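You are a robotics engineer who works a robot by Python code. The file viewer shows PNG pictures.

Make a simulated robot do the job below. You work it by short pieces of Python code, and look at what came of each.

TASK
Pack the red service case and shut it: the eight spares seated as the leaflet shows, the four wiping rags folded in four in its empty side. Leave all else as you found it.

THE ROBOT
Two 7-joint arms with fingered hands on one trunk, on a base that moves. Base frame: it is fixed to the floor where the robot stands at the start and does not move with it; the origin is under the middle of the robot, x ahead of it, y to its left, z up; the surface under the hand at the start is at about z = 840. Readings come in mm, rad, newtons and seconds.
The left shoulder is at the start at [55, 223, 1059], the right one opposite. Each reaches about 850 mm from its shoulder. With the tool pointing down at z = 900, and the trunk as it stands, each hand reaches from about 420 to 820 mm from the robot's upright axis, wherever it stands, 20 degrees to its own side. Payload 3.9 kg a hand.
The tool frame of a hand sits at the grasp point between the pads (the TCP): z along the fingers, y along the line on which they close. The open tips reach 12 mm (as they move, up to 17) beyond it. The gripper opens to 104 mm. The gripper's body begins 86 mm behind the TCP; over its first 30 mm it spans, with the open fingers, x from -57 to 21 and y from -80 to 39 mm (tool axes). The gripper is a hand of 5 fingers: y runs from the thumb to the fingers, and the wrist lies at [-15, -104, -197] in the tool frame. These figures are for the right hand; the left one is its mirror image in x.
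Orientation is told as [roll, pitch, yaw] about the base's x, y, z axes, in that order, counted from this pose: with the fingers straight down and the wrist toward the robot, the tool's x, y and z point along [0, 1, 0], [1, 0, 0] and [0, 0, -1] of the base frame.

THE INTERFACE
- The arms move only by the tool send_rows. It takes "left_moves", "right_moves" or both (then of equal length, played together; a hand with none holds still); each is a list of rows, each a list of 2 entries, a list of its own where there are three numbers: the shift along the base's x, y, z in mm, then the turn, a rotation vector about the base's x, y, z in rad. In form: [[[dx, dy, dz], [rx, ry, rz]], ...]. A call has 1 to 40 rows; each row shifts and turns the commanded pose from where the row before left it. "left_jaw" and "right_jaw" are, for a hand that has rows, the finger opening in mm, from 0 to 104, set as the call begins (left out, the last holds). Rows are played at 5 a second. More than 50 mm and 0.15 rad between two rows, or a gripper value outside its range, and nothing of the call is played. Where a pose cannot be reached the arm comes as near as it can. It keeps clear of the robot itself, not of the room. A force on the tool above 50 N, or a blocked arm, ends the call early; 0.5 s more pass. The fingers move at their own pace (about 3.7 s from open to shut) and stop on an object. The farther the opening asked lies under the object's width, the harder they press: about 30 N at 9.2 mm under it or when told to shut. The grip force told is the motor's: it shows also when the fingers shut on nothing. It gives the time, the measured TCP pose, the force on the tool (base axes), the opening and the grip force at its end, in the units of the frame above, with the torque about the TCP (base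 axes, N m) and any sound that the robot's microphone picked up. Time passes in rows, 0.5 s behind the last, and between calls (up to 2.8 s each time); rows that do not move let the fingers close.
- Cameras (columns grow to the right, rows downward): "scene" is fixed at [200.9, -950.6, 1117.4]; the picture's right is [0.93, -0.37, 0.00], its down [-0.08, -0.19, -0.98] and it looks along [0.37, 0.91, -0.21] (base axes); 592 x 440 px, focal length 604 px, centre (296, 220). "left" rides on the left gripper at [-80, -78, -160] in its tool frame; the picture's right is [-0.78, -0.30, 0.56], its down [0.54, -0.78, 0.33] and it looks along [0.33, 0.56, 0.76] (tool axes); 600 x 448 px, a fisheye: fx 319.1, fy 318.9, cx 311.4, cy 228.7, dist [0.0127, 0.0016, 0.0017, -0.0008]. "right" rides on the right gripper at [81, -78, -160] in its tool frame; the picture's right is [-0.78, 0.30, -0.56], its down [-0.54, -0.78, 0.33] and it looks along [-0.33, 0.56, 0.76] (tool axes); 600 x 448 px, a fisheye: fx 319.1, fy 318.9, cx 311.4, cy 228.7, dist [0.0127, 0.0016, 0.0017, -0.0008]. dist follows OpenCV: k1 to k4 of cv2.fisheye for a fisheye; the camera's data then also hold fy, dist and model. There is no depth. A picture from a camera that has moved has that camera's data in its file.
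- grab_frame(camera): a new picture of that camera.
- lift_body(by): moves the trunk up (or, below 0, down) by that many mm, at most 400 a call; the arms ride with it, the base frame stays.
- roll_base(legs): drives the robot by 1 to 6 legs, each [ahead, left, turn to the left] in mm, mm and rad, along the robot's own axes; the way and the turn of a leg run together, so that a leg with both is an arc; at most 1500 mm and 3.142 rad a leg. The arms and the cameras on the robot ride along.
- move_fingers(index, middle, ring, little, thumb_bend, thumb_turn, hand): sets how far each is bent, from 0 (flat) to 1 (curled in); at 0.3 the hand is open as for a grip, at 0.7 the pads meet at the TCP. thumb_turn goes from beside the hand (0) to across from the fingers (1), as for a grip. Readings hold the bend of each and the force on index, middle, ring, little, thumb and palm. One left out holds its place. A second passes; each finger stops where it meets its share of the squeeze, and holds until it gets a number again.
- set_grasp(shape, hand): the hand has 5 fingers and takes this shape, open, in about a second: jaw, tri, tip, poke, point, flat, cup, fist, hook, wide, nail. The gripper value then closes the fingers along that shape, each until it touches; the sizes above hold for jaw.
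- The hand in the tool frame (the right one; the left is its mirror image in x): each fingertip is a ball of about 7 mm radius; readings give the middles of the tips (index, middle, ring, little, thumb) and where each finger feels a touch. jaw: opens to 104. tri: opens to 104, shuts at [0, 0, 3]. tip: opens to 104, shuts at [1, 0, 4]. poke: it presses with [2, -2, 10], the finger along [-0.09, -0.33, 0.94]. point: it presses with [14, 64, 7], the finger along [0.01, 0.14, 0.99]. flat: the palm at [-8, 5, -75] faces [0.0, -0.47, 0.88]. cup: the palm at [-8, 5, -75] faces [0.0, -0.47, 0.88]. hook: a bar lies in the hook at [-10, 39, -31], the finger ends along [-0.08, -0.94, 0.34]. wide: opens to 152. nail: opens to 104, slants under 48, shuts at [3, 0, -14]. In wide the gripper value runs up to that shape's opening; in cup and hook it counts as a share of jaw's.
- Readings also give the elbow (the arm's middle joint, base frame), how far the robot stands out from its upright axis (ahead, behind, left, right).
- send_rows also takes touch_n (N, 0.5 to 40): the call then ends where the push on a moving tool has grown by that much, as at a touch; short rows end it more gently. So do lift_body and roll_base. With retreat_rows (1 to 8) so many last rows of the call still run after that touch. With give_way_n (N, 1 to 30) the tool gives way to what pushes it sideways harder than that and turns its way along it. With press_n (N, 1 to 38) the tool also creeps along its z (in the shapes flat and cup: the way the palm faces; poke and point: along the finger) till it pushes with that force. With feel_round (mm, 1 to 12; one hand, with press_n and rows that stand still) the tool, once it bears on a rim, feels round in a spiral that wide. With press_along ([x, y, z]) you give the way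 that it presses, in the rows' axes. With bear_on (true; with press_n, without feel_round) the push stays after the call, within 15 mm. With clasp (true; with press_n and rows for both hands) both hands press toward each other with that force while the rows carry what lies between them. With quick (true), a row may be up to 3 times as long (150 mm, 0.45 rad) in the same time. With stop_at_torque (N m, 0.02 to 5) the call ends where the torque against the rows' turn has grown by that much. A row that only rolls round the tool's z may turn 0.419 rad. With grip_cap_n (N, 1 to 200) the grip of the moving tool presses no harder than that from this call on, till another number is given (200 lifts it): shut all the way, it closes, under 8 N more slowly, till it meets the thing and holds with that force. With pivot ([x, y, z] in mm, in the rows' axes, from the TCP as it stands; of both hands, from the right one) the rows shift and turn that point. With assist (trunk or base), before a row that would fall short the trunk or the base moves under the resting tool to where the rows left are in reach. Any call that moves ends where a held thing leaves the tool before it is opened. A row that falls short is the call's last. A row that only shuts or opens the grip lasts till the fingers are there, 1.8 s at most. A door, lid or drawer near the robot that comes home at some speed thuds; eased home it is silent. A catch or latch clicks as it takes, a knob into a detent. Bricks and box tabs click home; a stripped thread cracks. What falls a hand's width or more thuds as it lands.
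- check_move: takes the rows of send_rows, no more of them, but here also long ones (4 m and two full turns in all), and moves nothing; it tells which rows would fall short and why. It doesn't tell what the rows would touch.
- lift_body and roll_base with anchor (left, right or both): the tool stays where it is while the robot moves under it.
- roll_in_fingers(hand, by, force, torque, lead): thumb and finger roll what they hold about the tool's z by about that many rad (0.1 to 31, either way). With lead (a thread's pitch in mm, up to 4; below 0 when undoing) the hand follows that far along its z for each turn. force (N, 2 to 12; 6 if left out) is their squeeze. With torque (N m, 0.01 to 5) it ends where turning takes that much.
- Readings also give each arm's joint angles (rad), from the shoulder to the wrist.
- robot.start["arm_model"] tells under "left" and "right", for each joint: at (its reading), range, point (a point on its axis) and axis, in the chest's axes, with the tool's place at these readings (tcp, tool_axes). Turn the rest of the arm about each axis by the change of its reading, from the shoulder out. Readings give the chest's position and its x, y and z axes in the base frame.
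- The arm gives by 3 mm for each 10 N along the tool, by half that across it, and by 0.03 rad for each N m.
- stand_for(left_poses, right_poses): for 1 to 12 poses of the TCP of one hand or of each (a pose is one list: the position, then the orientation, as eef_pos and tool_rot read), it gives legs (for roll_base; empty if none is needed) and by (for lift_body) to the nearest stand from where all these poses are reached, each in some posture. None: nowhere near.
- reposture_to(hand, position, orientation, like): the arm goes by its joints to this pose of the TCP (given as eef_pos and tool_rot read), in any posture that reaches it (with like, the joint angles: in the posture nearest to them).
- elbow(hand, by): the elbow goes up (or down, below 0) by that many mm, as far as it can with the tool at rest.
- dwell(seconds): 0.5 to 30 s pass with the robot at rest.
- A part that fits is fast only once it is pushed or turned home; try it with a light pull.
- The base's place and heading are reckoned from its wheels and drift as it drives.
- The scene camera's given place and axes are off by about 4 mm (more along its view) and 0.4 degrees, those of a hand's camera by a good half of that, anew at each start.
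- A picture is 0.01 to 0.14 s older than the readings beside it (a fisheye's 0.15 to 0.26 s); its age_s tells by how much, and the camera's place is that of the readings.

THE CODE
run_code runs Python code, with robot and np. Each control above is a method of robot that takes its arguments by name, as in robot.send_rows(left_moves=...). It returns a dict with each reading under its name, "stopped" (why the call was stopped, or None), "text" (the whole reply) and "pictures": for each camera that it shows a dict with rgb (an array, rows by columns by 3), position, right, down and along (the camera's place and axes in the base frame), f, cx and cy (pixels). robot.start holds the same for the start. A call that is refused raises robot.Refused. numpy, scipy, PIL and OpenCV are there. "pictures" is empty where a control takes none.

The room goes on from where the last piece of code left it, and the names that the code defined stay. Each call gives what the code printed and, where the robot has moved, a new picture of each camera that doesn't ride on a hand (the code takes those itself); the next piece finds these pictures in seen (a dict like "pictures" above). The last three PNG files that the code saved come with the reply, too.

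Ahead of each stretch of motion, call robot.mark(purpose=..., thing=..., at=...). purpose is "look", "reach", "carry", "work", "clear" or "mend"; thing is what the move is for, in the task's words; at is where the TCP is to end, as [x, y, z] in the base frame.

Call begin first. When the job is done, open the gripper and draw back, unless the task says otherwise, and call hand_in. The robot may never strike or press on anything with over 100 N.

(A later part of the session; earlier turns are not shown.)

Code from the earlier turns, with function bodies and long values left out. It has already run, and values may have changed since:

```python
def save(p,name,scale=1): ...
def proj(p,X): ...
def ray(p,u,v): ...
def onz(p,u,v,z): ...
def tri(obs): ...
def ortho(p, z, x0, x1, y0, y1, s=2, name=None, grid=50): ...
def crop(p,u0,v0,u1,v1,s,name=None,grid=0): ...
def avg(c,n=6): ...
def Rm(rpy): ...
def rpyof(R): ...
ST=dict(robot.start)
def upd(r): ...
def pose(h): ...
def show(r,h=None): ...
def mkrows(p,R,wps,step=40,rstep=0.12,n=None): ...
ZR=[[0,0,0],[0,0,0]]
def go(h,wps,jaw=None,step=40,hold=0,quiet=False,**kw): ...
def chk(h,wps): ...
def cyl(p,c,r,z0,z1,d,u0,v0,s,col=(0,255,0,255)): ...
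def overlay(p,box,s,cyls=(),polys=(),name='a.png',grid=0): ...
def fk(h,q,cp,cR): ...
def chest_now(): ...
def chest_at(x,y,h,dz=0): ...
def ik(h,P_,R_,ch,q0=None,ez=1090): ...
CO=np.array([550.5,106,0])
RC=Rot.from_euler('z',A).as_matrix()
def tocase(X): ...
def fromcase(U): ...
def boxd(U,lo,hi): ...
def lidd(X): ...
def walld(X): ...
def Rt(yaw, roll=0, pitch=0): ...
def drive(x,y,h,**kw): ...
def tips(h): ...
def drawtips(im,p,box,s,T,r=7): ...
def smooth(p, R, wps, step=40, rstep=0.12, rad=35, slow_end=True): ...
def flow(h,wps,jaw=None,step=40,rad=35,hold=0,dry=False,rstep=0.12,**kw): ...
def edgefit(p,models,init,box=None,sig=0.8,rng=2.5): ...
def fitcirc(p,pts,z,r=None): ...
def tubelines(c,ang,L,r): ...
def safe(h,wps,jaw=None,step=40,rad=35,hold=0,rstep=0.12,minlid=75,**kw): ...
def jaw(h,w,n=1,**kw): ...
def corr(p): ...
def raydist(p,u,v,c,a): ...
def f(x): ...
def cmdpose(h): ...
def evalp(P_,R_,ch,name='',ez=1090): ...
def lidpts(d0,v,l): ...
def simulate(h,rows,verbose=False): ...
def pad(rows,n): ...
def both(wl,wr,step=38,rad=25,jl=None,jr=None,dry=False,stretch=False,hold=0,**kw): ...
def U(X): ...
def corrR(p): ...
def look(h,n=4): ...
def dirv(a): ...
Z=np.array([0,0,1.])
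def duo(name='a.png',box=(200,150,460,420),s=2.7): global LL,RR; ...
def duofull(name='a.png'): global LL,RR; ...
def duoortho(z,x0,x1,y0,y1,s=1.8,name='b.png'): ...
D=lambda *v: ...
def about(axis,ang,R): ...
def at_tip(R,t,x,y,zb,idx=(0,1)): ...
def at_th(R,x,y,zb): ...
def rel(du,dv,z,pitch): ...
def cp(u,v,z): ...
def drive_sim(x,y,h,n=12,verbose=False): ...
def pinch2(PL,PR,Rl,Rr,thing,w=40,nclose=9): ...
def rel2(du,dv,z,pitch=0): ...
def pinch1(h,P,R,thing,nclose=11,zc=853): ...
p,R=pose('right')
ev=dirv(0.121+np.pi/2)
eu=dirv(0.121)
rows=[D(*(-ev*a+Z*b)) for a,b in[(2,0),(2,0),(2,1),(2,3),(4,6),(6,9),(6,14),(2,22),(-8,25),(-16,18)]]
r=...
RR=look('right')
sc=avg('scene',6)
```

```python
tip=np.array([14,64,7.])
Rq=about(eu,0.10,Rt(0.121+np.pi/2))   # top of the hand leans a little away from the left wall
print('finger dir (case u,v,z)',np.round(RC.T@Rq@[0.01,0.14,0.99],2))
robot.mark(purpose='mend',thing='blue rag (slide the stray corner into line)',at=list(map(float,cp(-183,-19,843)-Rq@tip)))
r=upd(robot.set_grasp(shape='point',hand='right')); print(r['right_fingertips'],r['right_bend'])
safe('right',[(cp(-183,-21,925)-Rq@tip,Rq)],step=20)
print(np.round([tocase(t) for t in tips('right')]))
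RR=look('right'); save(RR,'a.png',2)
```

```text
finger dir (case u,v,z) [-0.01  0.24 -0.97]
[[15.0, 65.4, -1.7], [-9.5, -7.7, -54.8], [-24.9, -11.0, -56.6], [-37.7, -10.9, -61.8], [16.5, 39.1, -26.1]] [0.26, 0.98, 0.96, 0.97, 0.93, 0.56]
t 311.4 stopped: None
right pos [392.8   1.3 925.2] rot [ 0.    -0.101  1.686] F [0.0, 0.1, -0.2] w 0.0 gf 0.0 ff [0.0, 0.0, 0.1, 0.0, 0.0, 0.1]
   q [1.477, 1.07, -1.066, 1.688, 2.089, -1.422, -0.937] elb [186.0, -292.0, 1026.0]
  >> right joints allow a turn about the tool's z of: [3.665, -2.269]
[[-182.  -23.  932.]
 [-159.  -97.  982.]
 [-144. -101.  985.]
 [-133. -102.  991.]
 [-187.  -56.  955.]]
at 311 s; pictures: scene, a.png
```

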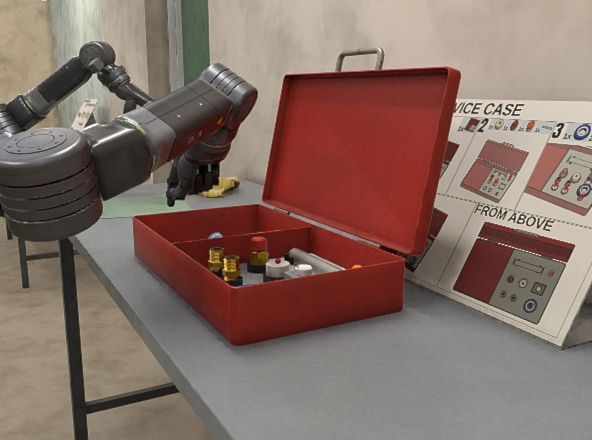

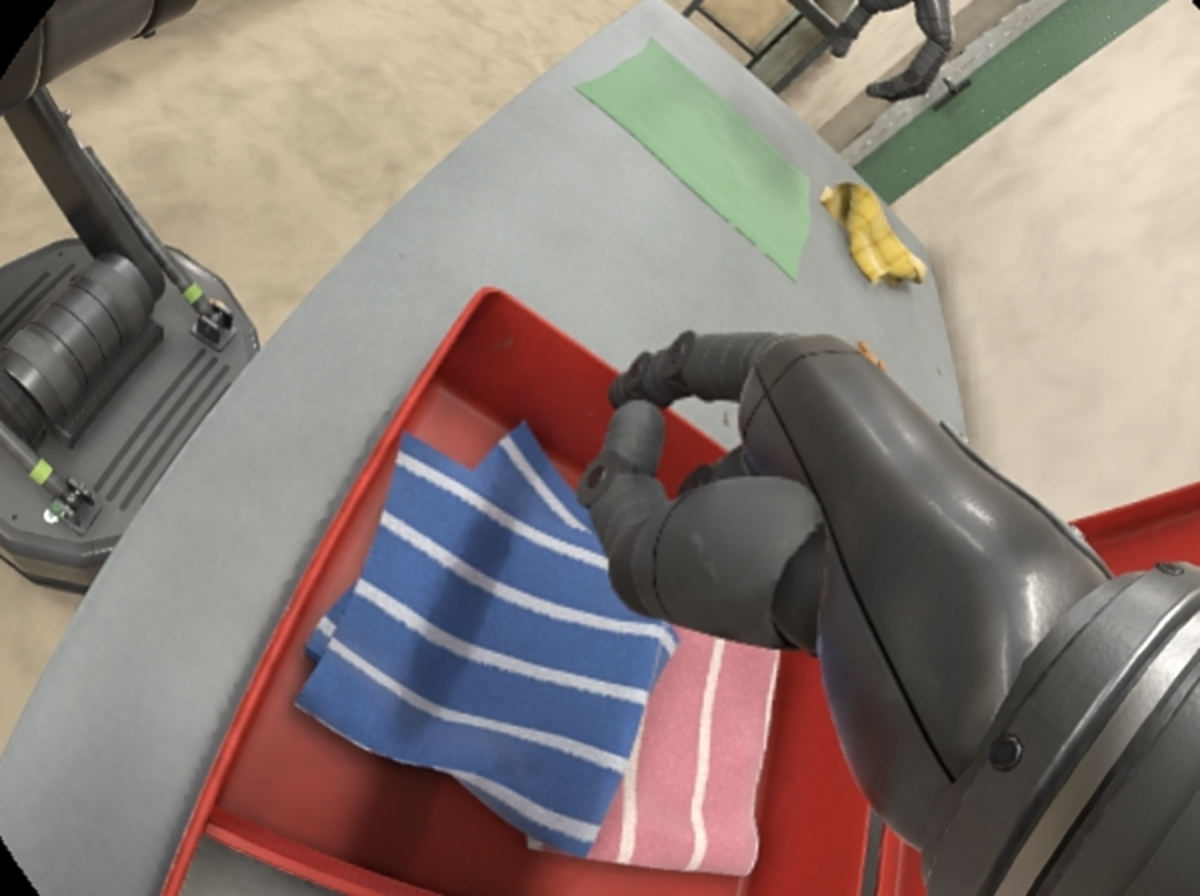

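```python
for n,(u,v) in {'junction a':(219,191),'junction b':(290,235),'notch':(237,234),'corner':(263,212),'stripe end':(253,220),'stripe mid':(270,243),'stripe in':(290,264),'top edge':(265,252),'top corner':(202,217)}.items():
    print(n,[np.round(tocase(onz(RR,u,v,z))[:2]).tolist() for z in(843,850,860)])
print('rim FL',np.round(tocase(onz(RR,246,144,910)),1),'rim left',np.round(tocase(onz(RR,300,179,910)),1))
print('tip px',proj(RR,tips('right')[0]))
crop(RR,170,130,350,300,5,'a.png',grid=10)
```

```text
junction a [[-235.0, 6.0], [-235.0, 1.0], [-236.0, -7.0]]
junction b [[-153.0, 9.0], [-156.0, 4.0], [-160.0, -4.0]]
notch [[-201.0, -23.0], [-203.0, -28.0], [-205.0, -34.0]]
corner [[-188.0, 15.0], [-190.0, 9.0], [-192.0, 1.0]]
stripe end [[-193.0, -0.0], [-195.0, -5.0], [-197.0, -13.0]]
stripe mid [[-169.0, -12.0], [-172.0, -17.0], [-175.0, -24.0]]
stripe in [[-143.0, -20.0], [-146.0, -25.0], [-151.0, -31.0]]
top edge [[-171.0, -23.0], [-173.0, -28.0], [-176.0, -35.0]]
top corner [[-236.0, -28.0], [-236.0, -32.0], [-236.0, -39.0]]
rim FL [-240.3    5.8  910. ] rim left [-188.8    9.4  910. ]
tip px [314.12553554 199.33267172]
at 311 s; pictures: a.png
```

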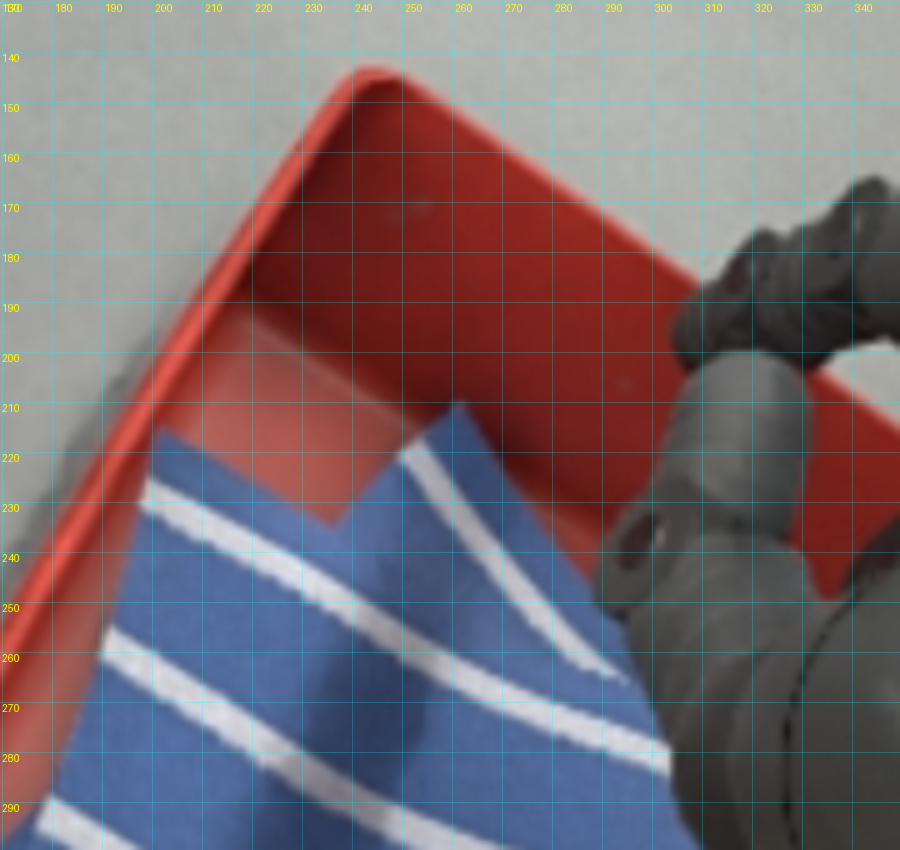

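```python
tc=np.array(ST['right_fingertips'][0]); p,R=pose('right')
safe('right',[(cp(-180,-14,900)-R@tc,R),(cp(-180,-13,862)-R@tc,R)],step=16,rad=8)
r=upd(robot.send_rows(right_moves=[D(0,0,-6),D(0,0,-4),ZR,ZR,ZR],press_n=2.5,press_along=[0,0,-1])); show(r,'right')
print(np.round([tocase(t) for t in tips('right')],1))
RR=look('right'); save(RR,'a.png',2)
```

```text
t 312.9 stopped: None
right pos [393.1  11.9 855.4] rot [ 0.003 -0.099  1.686] F [0.0, -0.1, -0.5] w 0.0 gf 0.0 ff [0.0, 0.0, 0.0, 0.1, 0.0, 0.1]
   q [1.333, 1.059, -1.094, 1.703, 2.019, -1.3, -1.011] elb [182.0, -291.0, 1001.0]
  >> right joints allow a turn about the tool's z of: [3.491, -2.269]
t 314.1 stopped: None
right pos [393.1  11.9 844.5] rot [ 0.005 -0.108  1.686] F [-0.5, -0.6, 2.2] w 0.0 gf 0.1 ff [0.0, 0.1, 0.0, 0.0, 0.0, 0.0]
   q [1.306, 1.058, -1.094, 1.696, 2.018, -1.283, -1.033] elb [180.0, -291.0, 996.0]
  >> right joints allow a turn about the tool's z of: [3.491, -2.269]
[[-180.6  -12.3  851.8]
 [-156.9  -87.3  901.3]
 [-142.6  -90.5  904.1]
 [-130.7  -92.2  909.6]
 [-185.7  -45.8  874.7]]
at 314 s; pictures: scene, a.png
```

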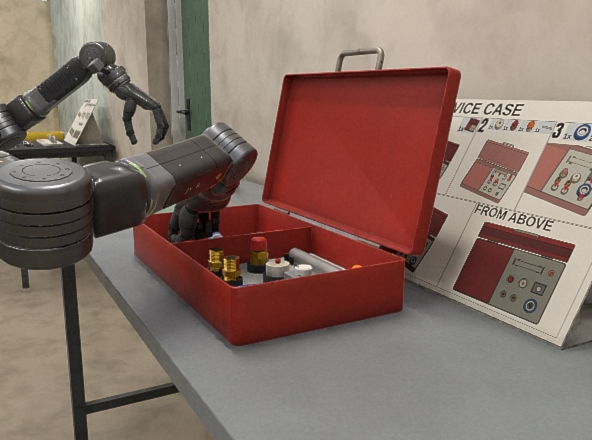

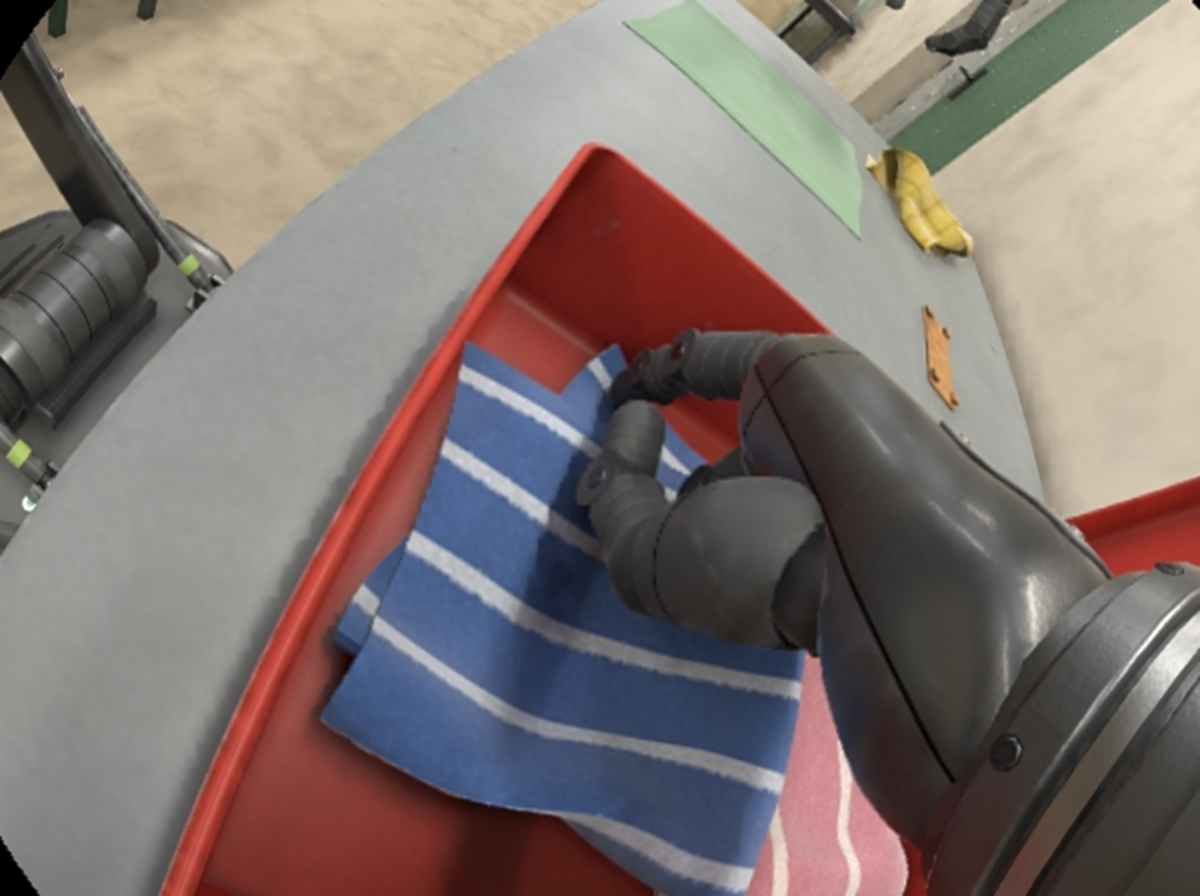

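```python
rows=[D(*(-eu*7-ev*2))]*5
r=upd(robot.send_rows(right_moves=rows,press_n=2.5,press_along=[0,0,-1])); show(r,'right')
print(np.round([tocase(t) for t in tips('right')],1)[0])
RR=look('right'); save(RR,'a.png',2)
```

```text
t 315.6 stopped: None
right pos [360.7  -2.3 844.5] rot [ 0.    -0.106  1.681] F [2.4, -0.3, 3.4] w 96.0 gf 0.2 ff [0.1, 0.0, 0.0, 0.0, 0.0, 0.1]
   q [1.257, 1.169, -1.073, 1.831, 2.039, -1.241, -1.021] elb [151.0, -313.0, 1003.0]
  >> right joints allow a turn about the tool's z of: [3.316, -2.443]
[-213.6  -22.9  851. ]
at 316 s; pictures: scene, a.png
```

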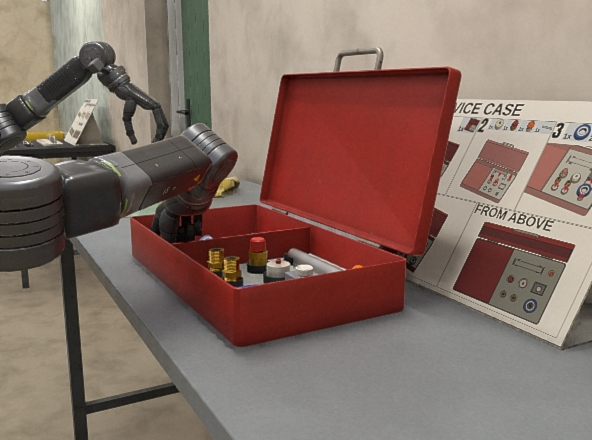

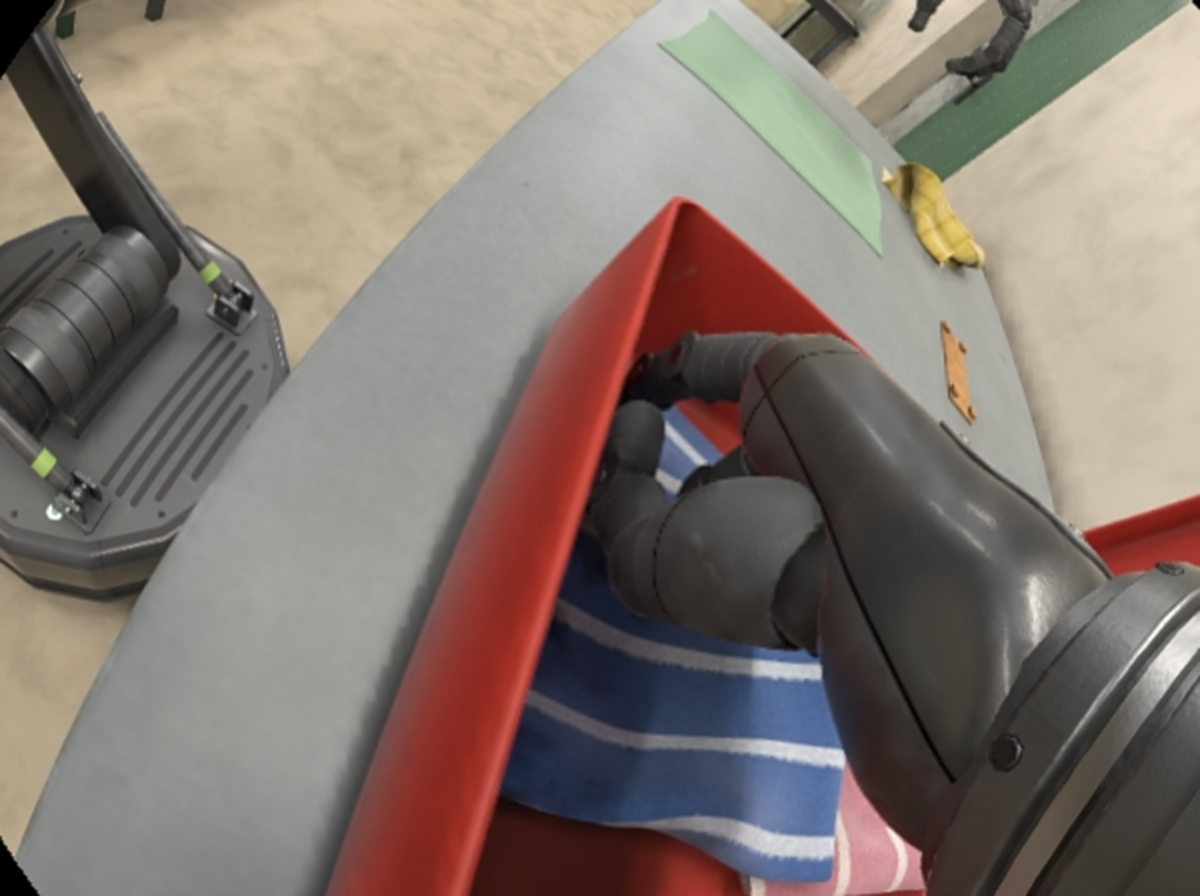

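```python
robot.mark(purpose='clear',thing='blue rag',at=list(map(float,pose('right')[0]+eu*30+Z*120)))
rows=[D(*(eu*1+Z*6)),D(*(eu*3+Z*10)),D(*(eu*4+Z*16)),D(*(eu*6+Z*28)),D(*(eu*10+Z*32)),D(*(eu*10+Z*28))]
r=upd(robot.send_rows(right_moves=rows)); show(r,'right')
RR=look('right'); save(RR,'a.png',2); ortho(RR,858,280,620,-150,150,3,'b.png')
sc=avg('scene',6)
```

```text
t 318.1 stopped: None
right pos [393.5   2.2 963.4] rot [ 0.002 -0.098  1.691] F [0.1, -0.1, -0.4] w 0.0 gf 0.1 ff [0.1, 0.1, 0.0, 0.0, 0.0, 0.0]
   q [1.531, 1.033, -1.005, 1.656, 2.098, -1.513, -0.874] elb [196.0, -285.0, 1034.0]
  >> right joints allow a turn about the tool's z of: [4.014, -2.094]
at 318 s; pictures: scene, a.png, b.png
```

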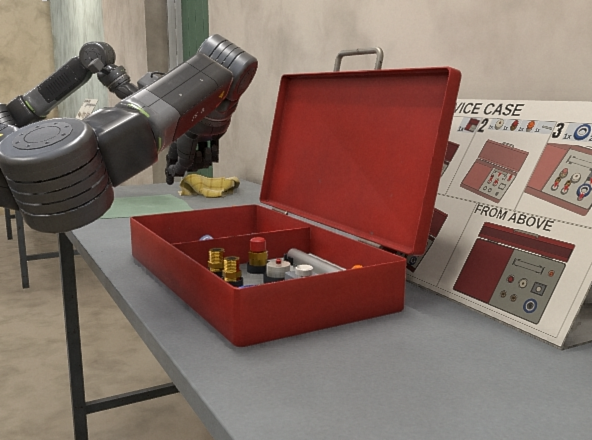

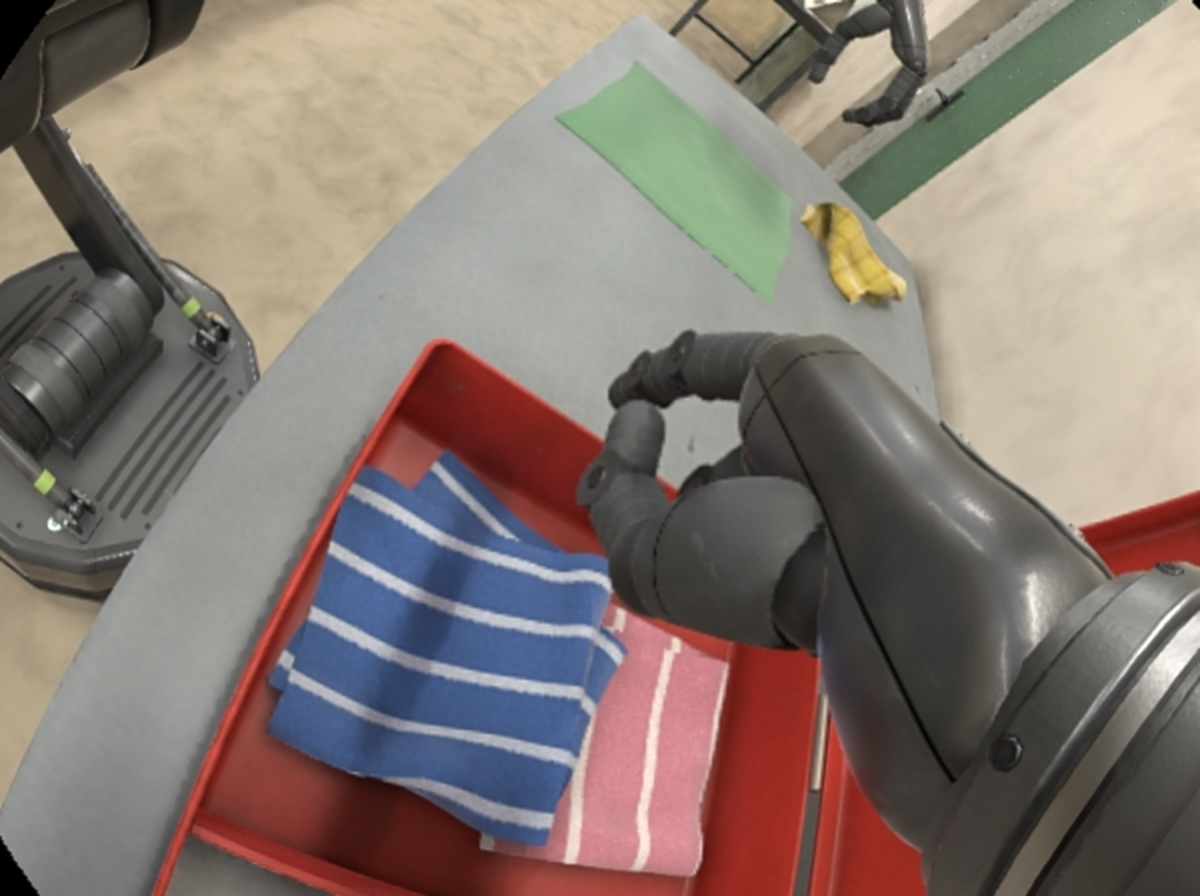

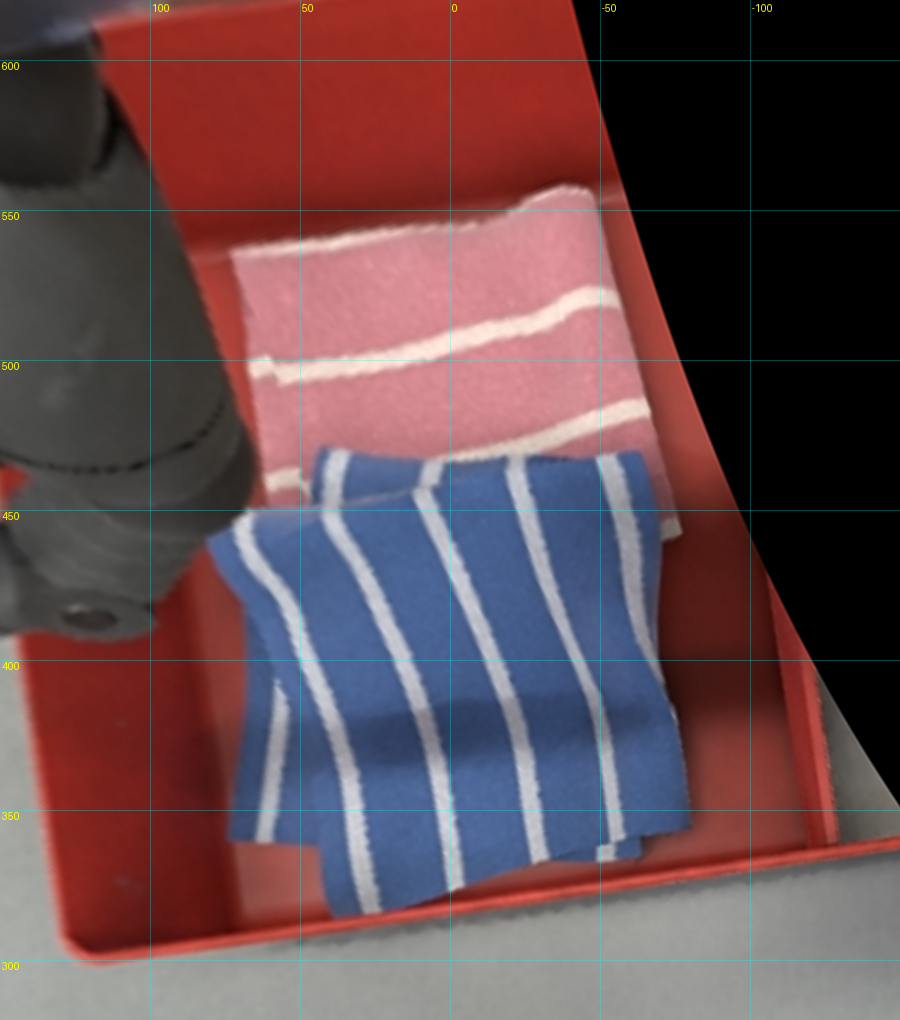

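```python
crop(sc,120,195,420,355,4,'c.png',grid=20)
for n,(u,v) in {'FL':(221,170),'divider front':(96,412),'BL':(366,327)}.items(): print(n,np.round(onz(RR,u,v,910 if n!='divider front' else 905),1))
print(CO,RC)
```

```text
FL [308.2  80.1 910. ]
divider front [ 336.7 -121.4  905. ]
BL [495.2  43.7 910. ]
[550.5 106.    0. ] [[ 0.99268843 -0.12070496  0.        ]
 [ 0.12070496  0.99268843  0.        ]
 [ 0.          0.          1.        ]]
at 318 s; pictures: c.png
```

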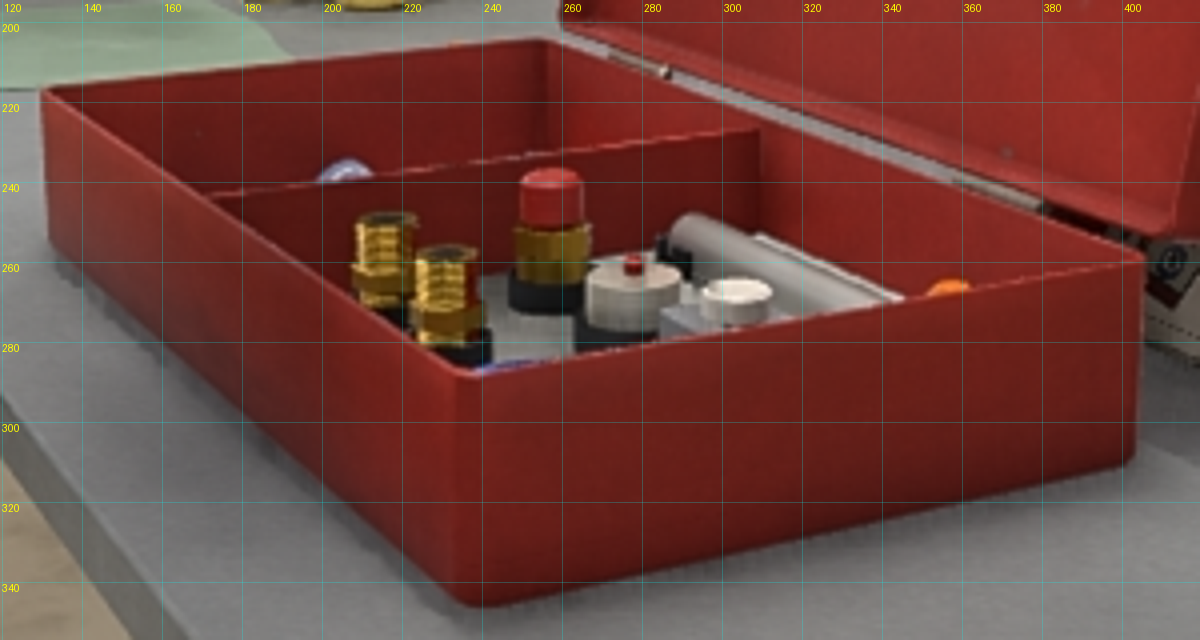

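```python
LL=look('left'); save(LL,'a.png',1.6); ortho(LL,843,180,760,300,860,1.8,'b.png')
```

```text
at 318 s; pictures: a.png, b.png
```

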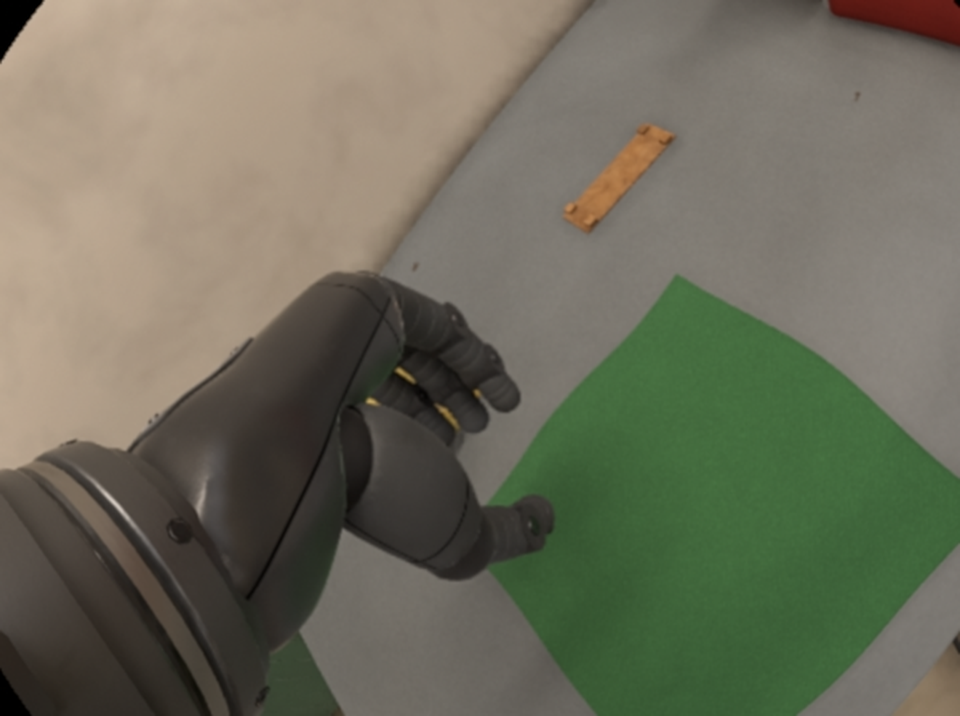

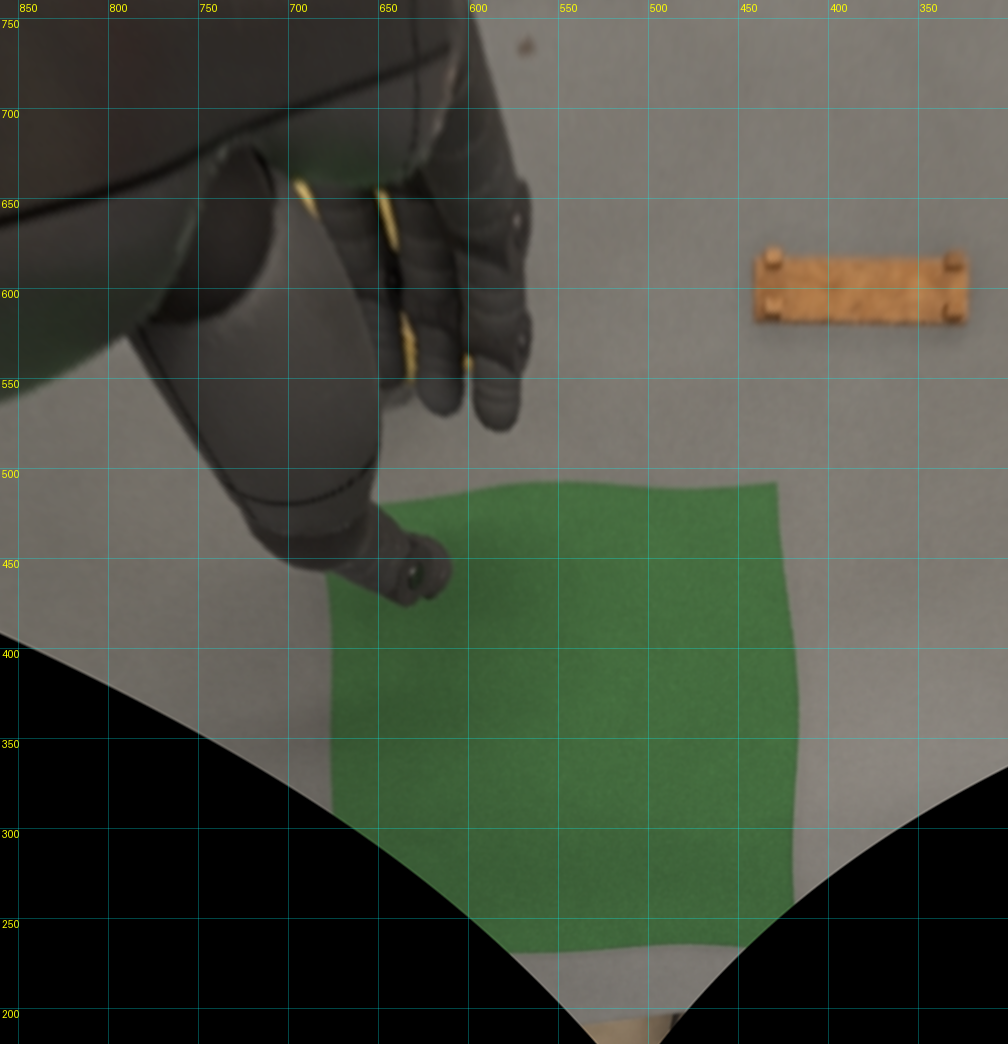

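```python
A=0.03; eu=dirv(A); ev=dirv(A+np.pi/2); C=np.array([352,548,0.])
Rl4=Rt(A-0.40); Rr4=Rt(A+0.44)
robot.mark(purpose='reach',thing='green rag (middle line)',at=list(map(float,C-ev*92+Z*853)))
r=upd(robot.set_grasp(shape='jaw',hand='right'))
wl=[(C+ev*110+Z*980,Rl4),(C+ev*92+Z*945,Rl4)]
wr=[(np.array([385,200,985.]),Rt(1.0)),(C-ev*150+Z*970,Rr4),(C-ev*92+Z*945,Rr4)]
both(wl,wr,step=38,rad=30,stretch=True,dry=True)
```

```text
13 rows ok
sim gaps: arm-lid 549 cam-lid 489 hand-lid 446 wall 337; end elbow [ -19.  729. 1024.] [ 1.24  1.3  -0.7   1.7   1.59 -1.34 -0.16]
sim gaps: arm-lid 181 cam-lid 286 hand-lid 138 wall 390; end elbow [ 281.   95. 1102.] [ 1.86 -0.22 -1.44  1.31  1.07 -1.46  1.2 ]
at 319 s; pictures: scene
```

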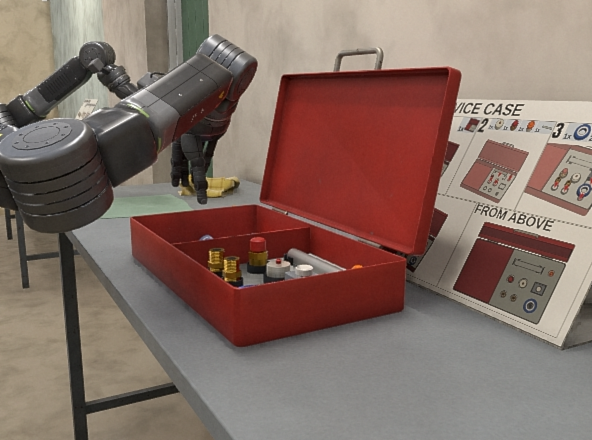

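```python
both(wl,wr,step=38,rad=30,stretch=True,jl=34,jr=34)
duofull('a.png'); duoortho(843,180,760,380,780,s=1.7,name='b.png')
```

```text
t 325.1 stopped: None
left pos [348.8 640.5 944.4] rot [-0.005 -0.002 -0.363] F [0.4, -0.4, 0.1] w 31.5 gf 0.1 ff [0.0, 0.1, 0.0, 0.1, 0.1, 0.0]
   q [1.222, 1.3, -0.681, 1.71, 1.588, -1.342, -0.147] elb [-21.0, 727.0, 1025.0]
right pos [355.  456.7 945.2] rot [0.005 0.002 0.47 ] F [0.0, -0.1, -0.3] w 33.8 gf 0.1 ff [0.1, 0.0, 0.0, 0.0, 0.0, 0.0]
   q [1.918, -0.211, -1.508, 1.319, 1.143, -1.4, 1.236] elb [278.0, 90.0, 1121.0]
  >> left joints allow a turn about the tool's z of: [2.269, -3.316]
  >> right joints allow a turn about the tool's z of: [0.524, -1.745]
at 325 s; pictures: scene, a.png, b.png
```

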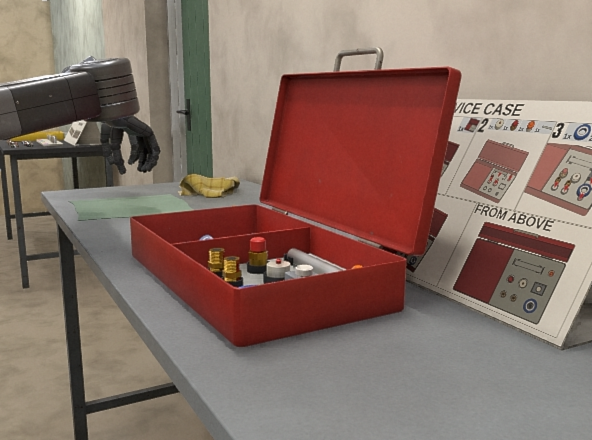

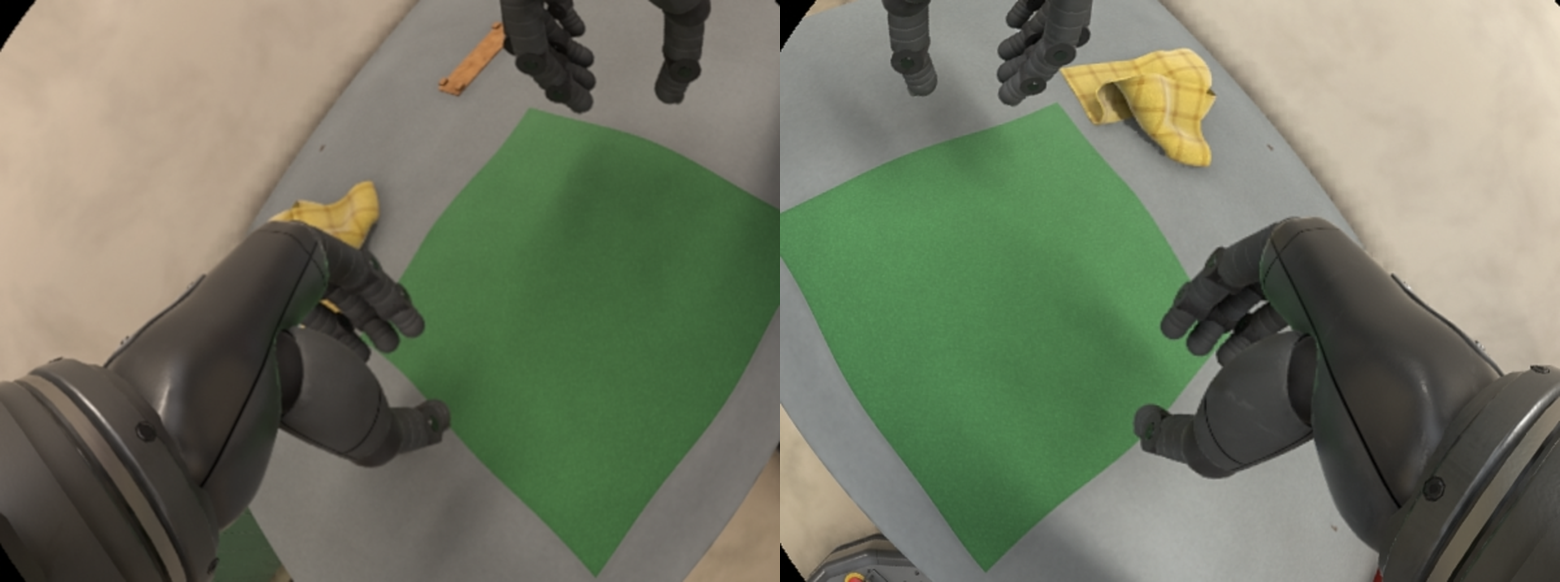

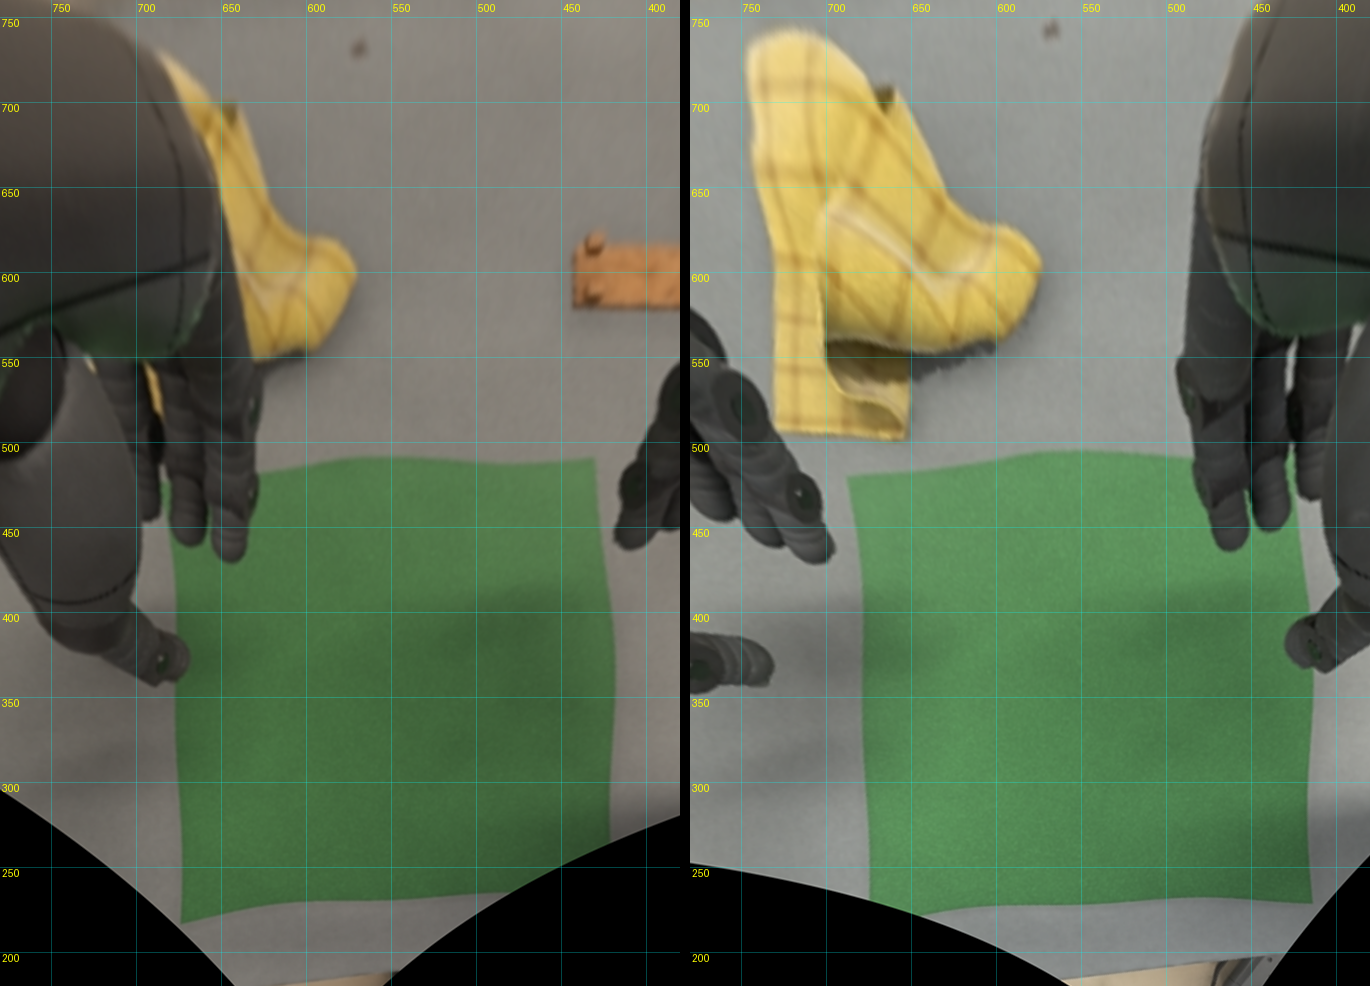

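```python
RRy0,LLy0=RR,LL
pinch2(np.array([345,638.5]),np.array([353,454.5]),Rl4,Rr4,'green rag (middle line)',w=34,nclose=8)
duofull('a.png')
```

```text
t 326.5 stopped: None
left pos [345.  638.4 861.7] rot [ 0.002 -0.002 -0.374] F [0.1, -0.1, 0.0] w 31.5 gf 0.0 ff [0.0, 0.1, 0.0, 0.1, 0.0, 0.0]
   q [1.009, 1.361, -0.737, 1.765, 1.567, -1.082, -0.187] elb [-46.0, 729.0, 1018.0]
right pos [353.  454.3 861.7] rot [-0.002 -0.004  0.47 ] F [0.1, 0.1, -0.2] w 33.8 gf 0.0 ff [0.0, 0.0, 0.0, 0.0, 0.0, 0.0]
   q [1.787, -0.206, -1.635, 1.372, 1.012, -1.316, 1.337] elb [284.0, 89.0, 1078.0]
  >> left joints allow a turn about the tool's z of: [2.618, -3.142]
  >> right joints allow a turn about the tool's z of: [0.524, -1.745]
t 328.0 stopped: None
left pos [344.9 638.5 852.4] rot [ 0.004 -0.003 -0.372] F [0.0, -0.2, 4.8] w 35.8 gf 0.0 ff [0.0, 0.1, 0.1, 0.1, 0.0, 0.0]
   q [0.988, 1.36, -0.744, 1.761, 1.562, -1.056, -0.194] elb [-46.0, 729.0, 1016.0]
right pos [352.6 454.7 852.5] rot [ 0.    -0.004  0.47 ] F [-0.1, 0.5, 6.3] w 35.0 gf 0.1 ff [0.0, 0.0, 0.0, 0.0, 0.0, 0.0]
   q [1.768, -0.208, -1.648, 1.365, 0.997, -1.304, 1.34] elb [284.0, 90.0, 1072.0]
  >> left joints allow a turn about the tool's z of: [2.618, -3.142]
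  >> right joints allow a turn about the tool's z of: [0.524, -1.745]
t 331.8 stopped: None
left pos [344.6 638.1 852.4] rot [ 0.002 -0.005 -0.374] F [0.4, -1.2, 4.4] w 0.0 gf 24.5 ff [0.0, 0.0, 0.0, 0.0, 0.1, 0.0]
   q [0.984, 1.363, -0.742, 1.763, 1.566, -1.052, -0.194] elb [-47.1, 729.0, 1016.0]
right pos [353.  455.  853.6] rot [ 0.    -0.005  0.47 ] F [-0.6, -0.2, 4.7] w 0.0 gf 24.6 ff [0.0, 0.0, 0.0, 0.0, 0.0, 0.0]
   q [1.768, -0.208, -1.644, 1.365, 0.997, -1.306, 1.34] elb [284.0, 90.0, 1072.0]
  >> left joints allow a turn about the tool's z of: [2.618, -3.142]
  >> right joints allow a turn about the tool's z of: [0.524, -1.745]
at 332 s; pictures: scene, a.png
```

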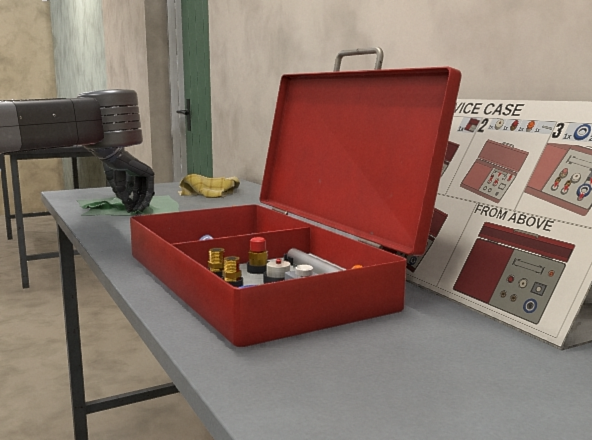

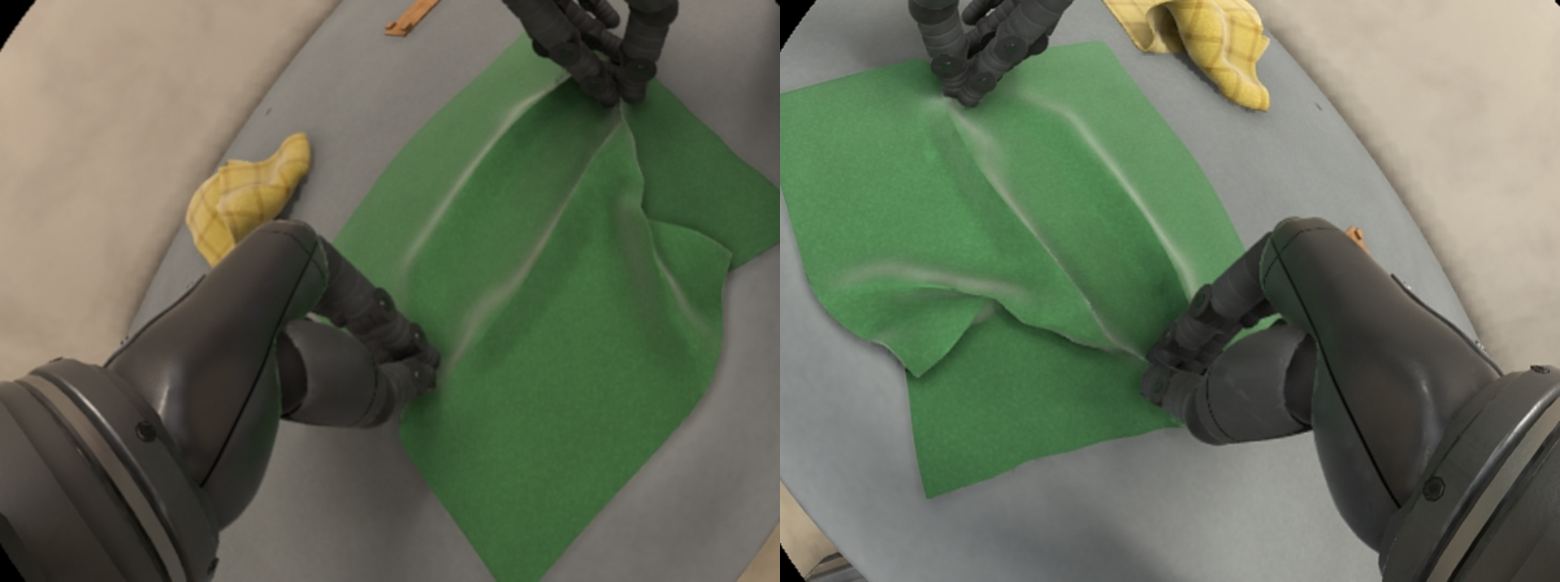

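```python
print(ST['left_fingertips'],ST['right_fingertips'],ST['left_bend'],ST['right_bend'])
crop(LL,380,10,600,230,4,'a.png'); crop(RR,60,10,220,130,5,'c.png'); duoortho(845,180,560,380,740,s=1.9,name='b.png')
```

```text
[[-6.7, 2.6, 3.5], [7.8, -0.5, 4.3], [26.9, -0.9, 1.2], [43.3, 1.2, -12.0], [-1.6, -4.0, 2.9]] [[6.1, 4.4, 4.6], [-8.6, 1.1, 4.5], [-28.6, -0.8, -0.1], [-41.7, 2.3, -12.0], [3.3, -7.1, 2.7]] [0.7, 0.72, 0.72, 0.72, 0.7, 1.0] [0.7, 0.71, 0.72, 0.72, 0.72, 1.0]
at 332 s; pictures: a.png, c.png, b.png
```

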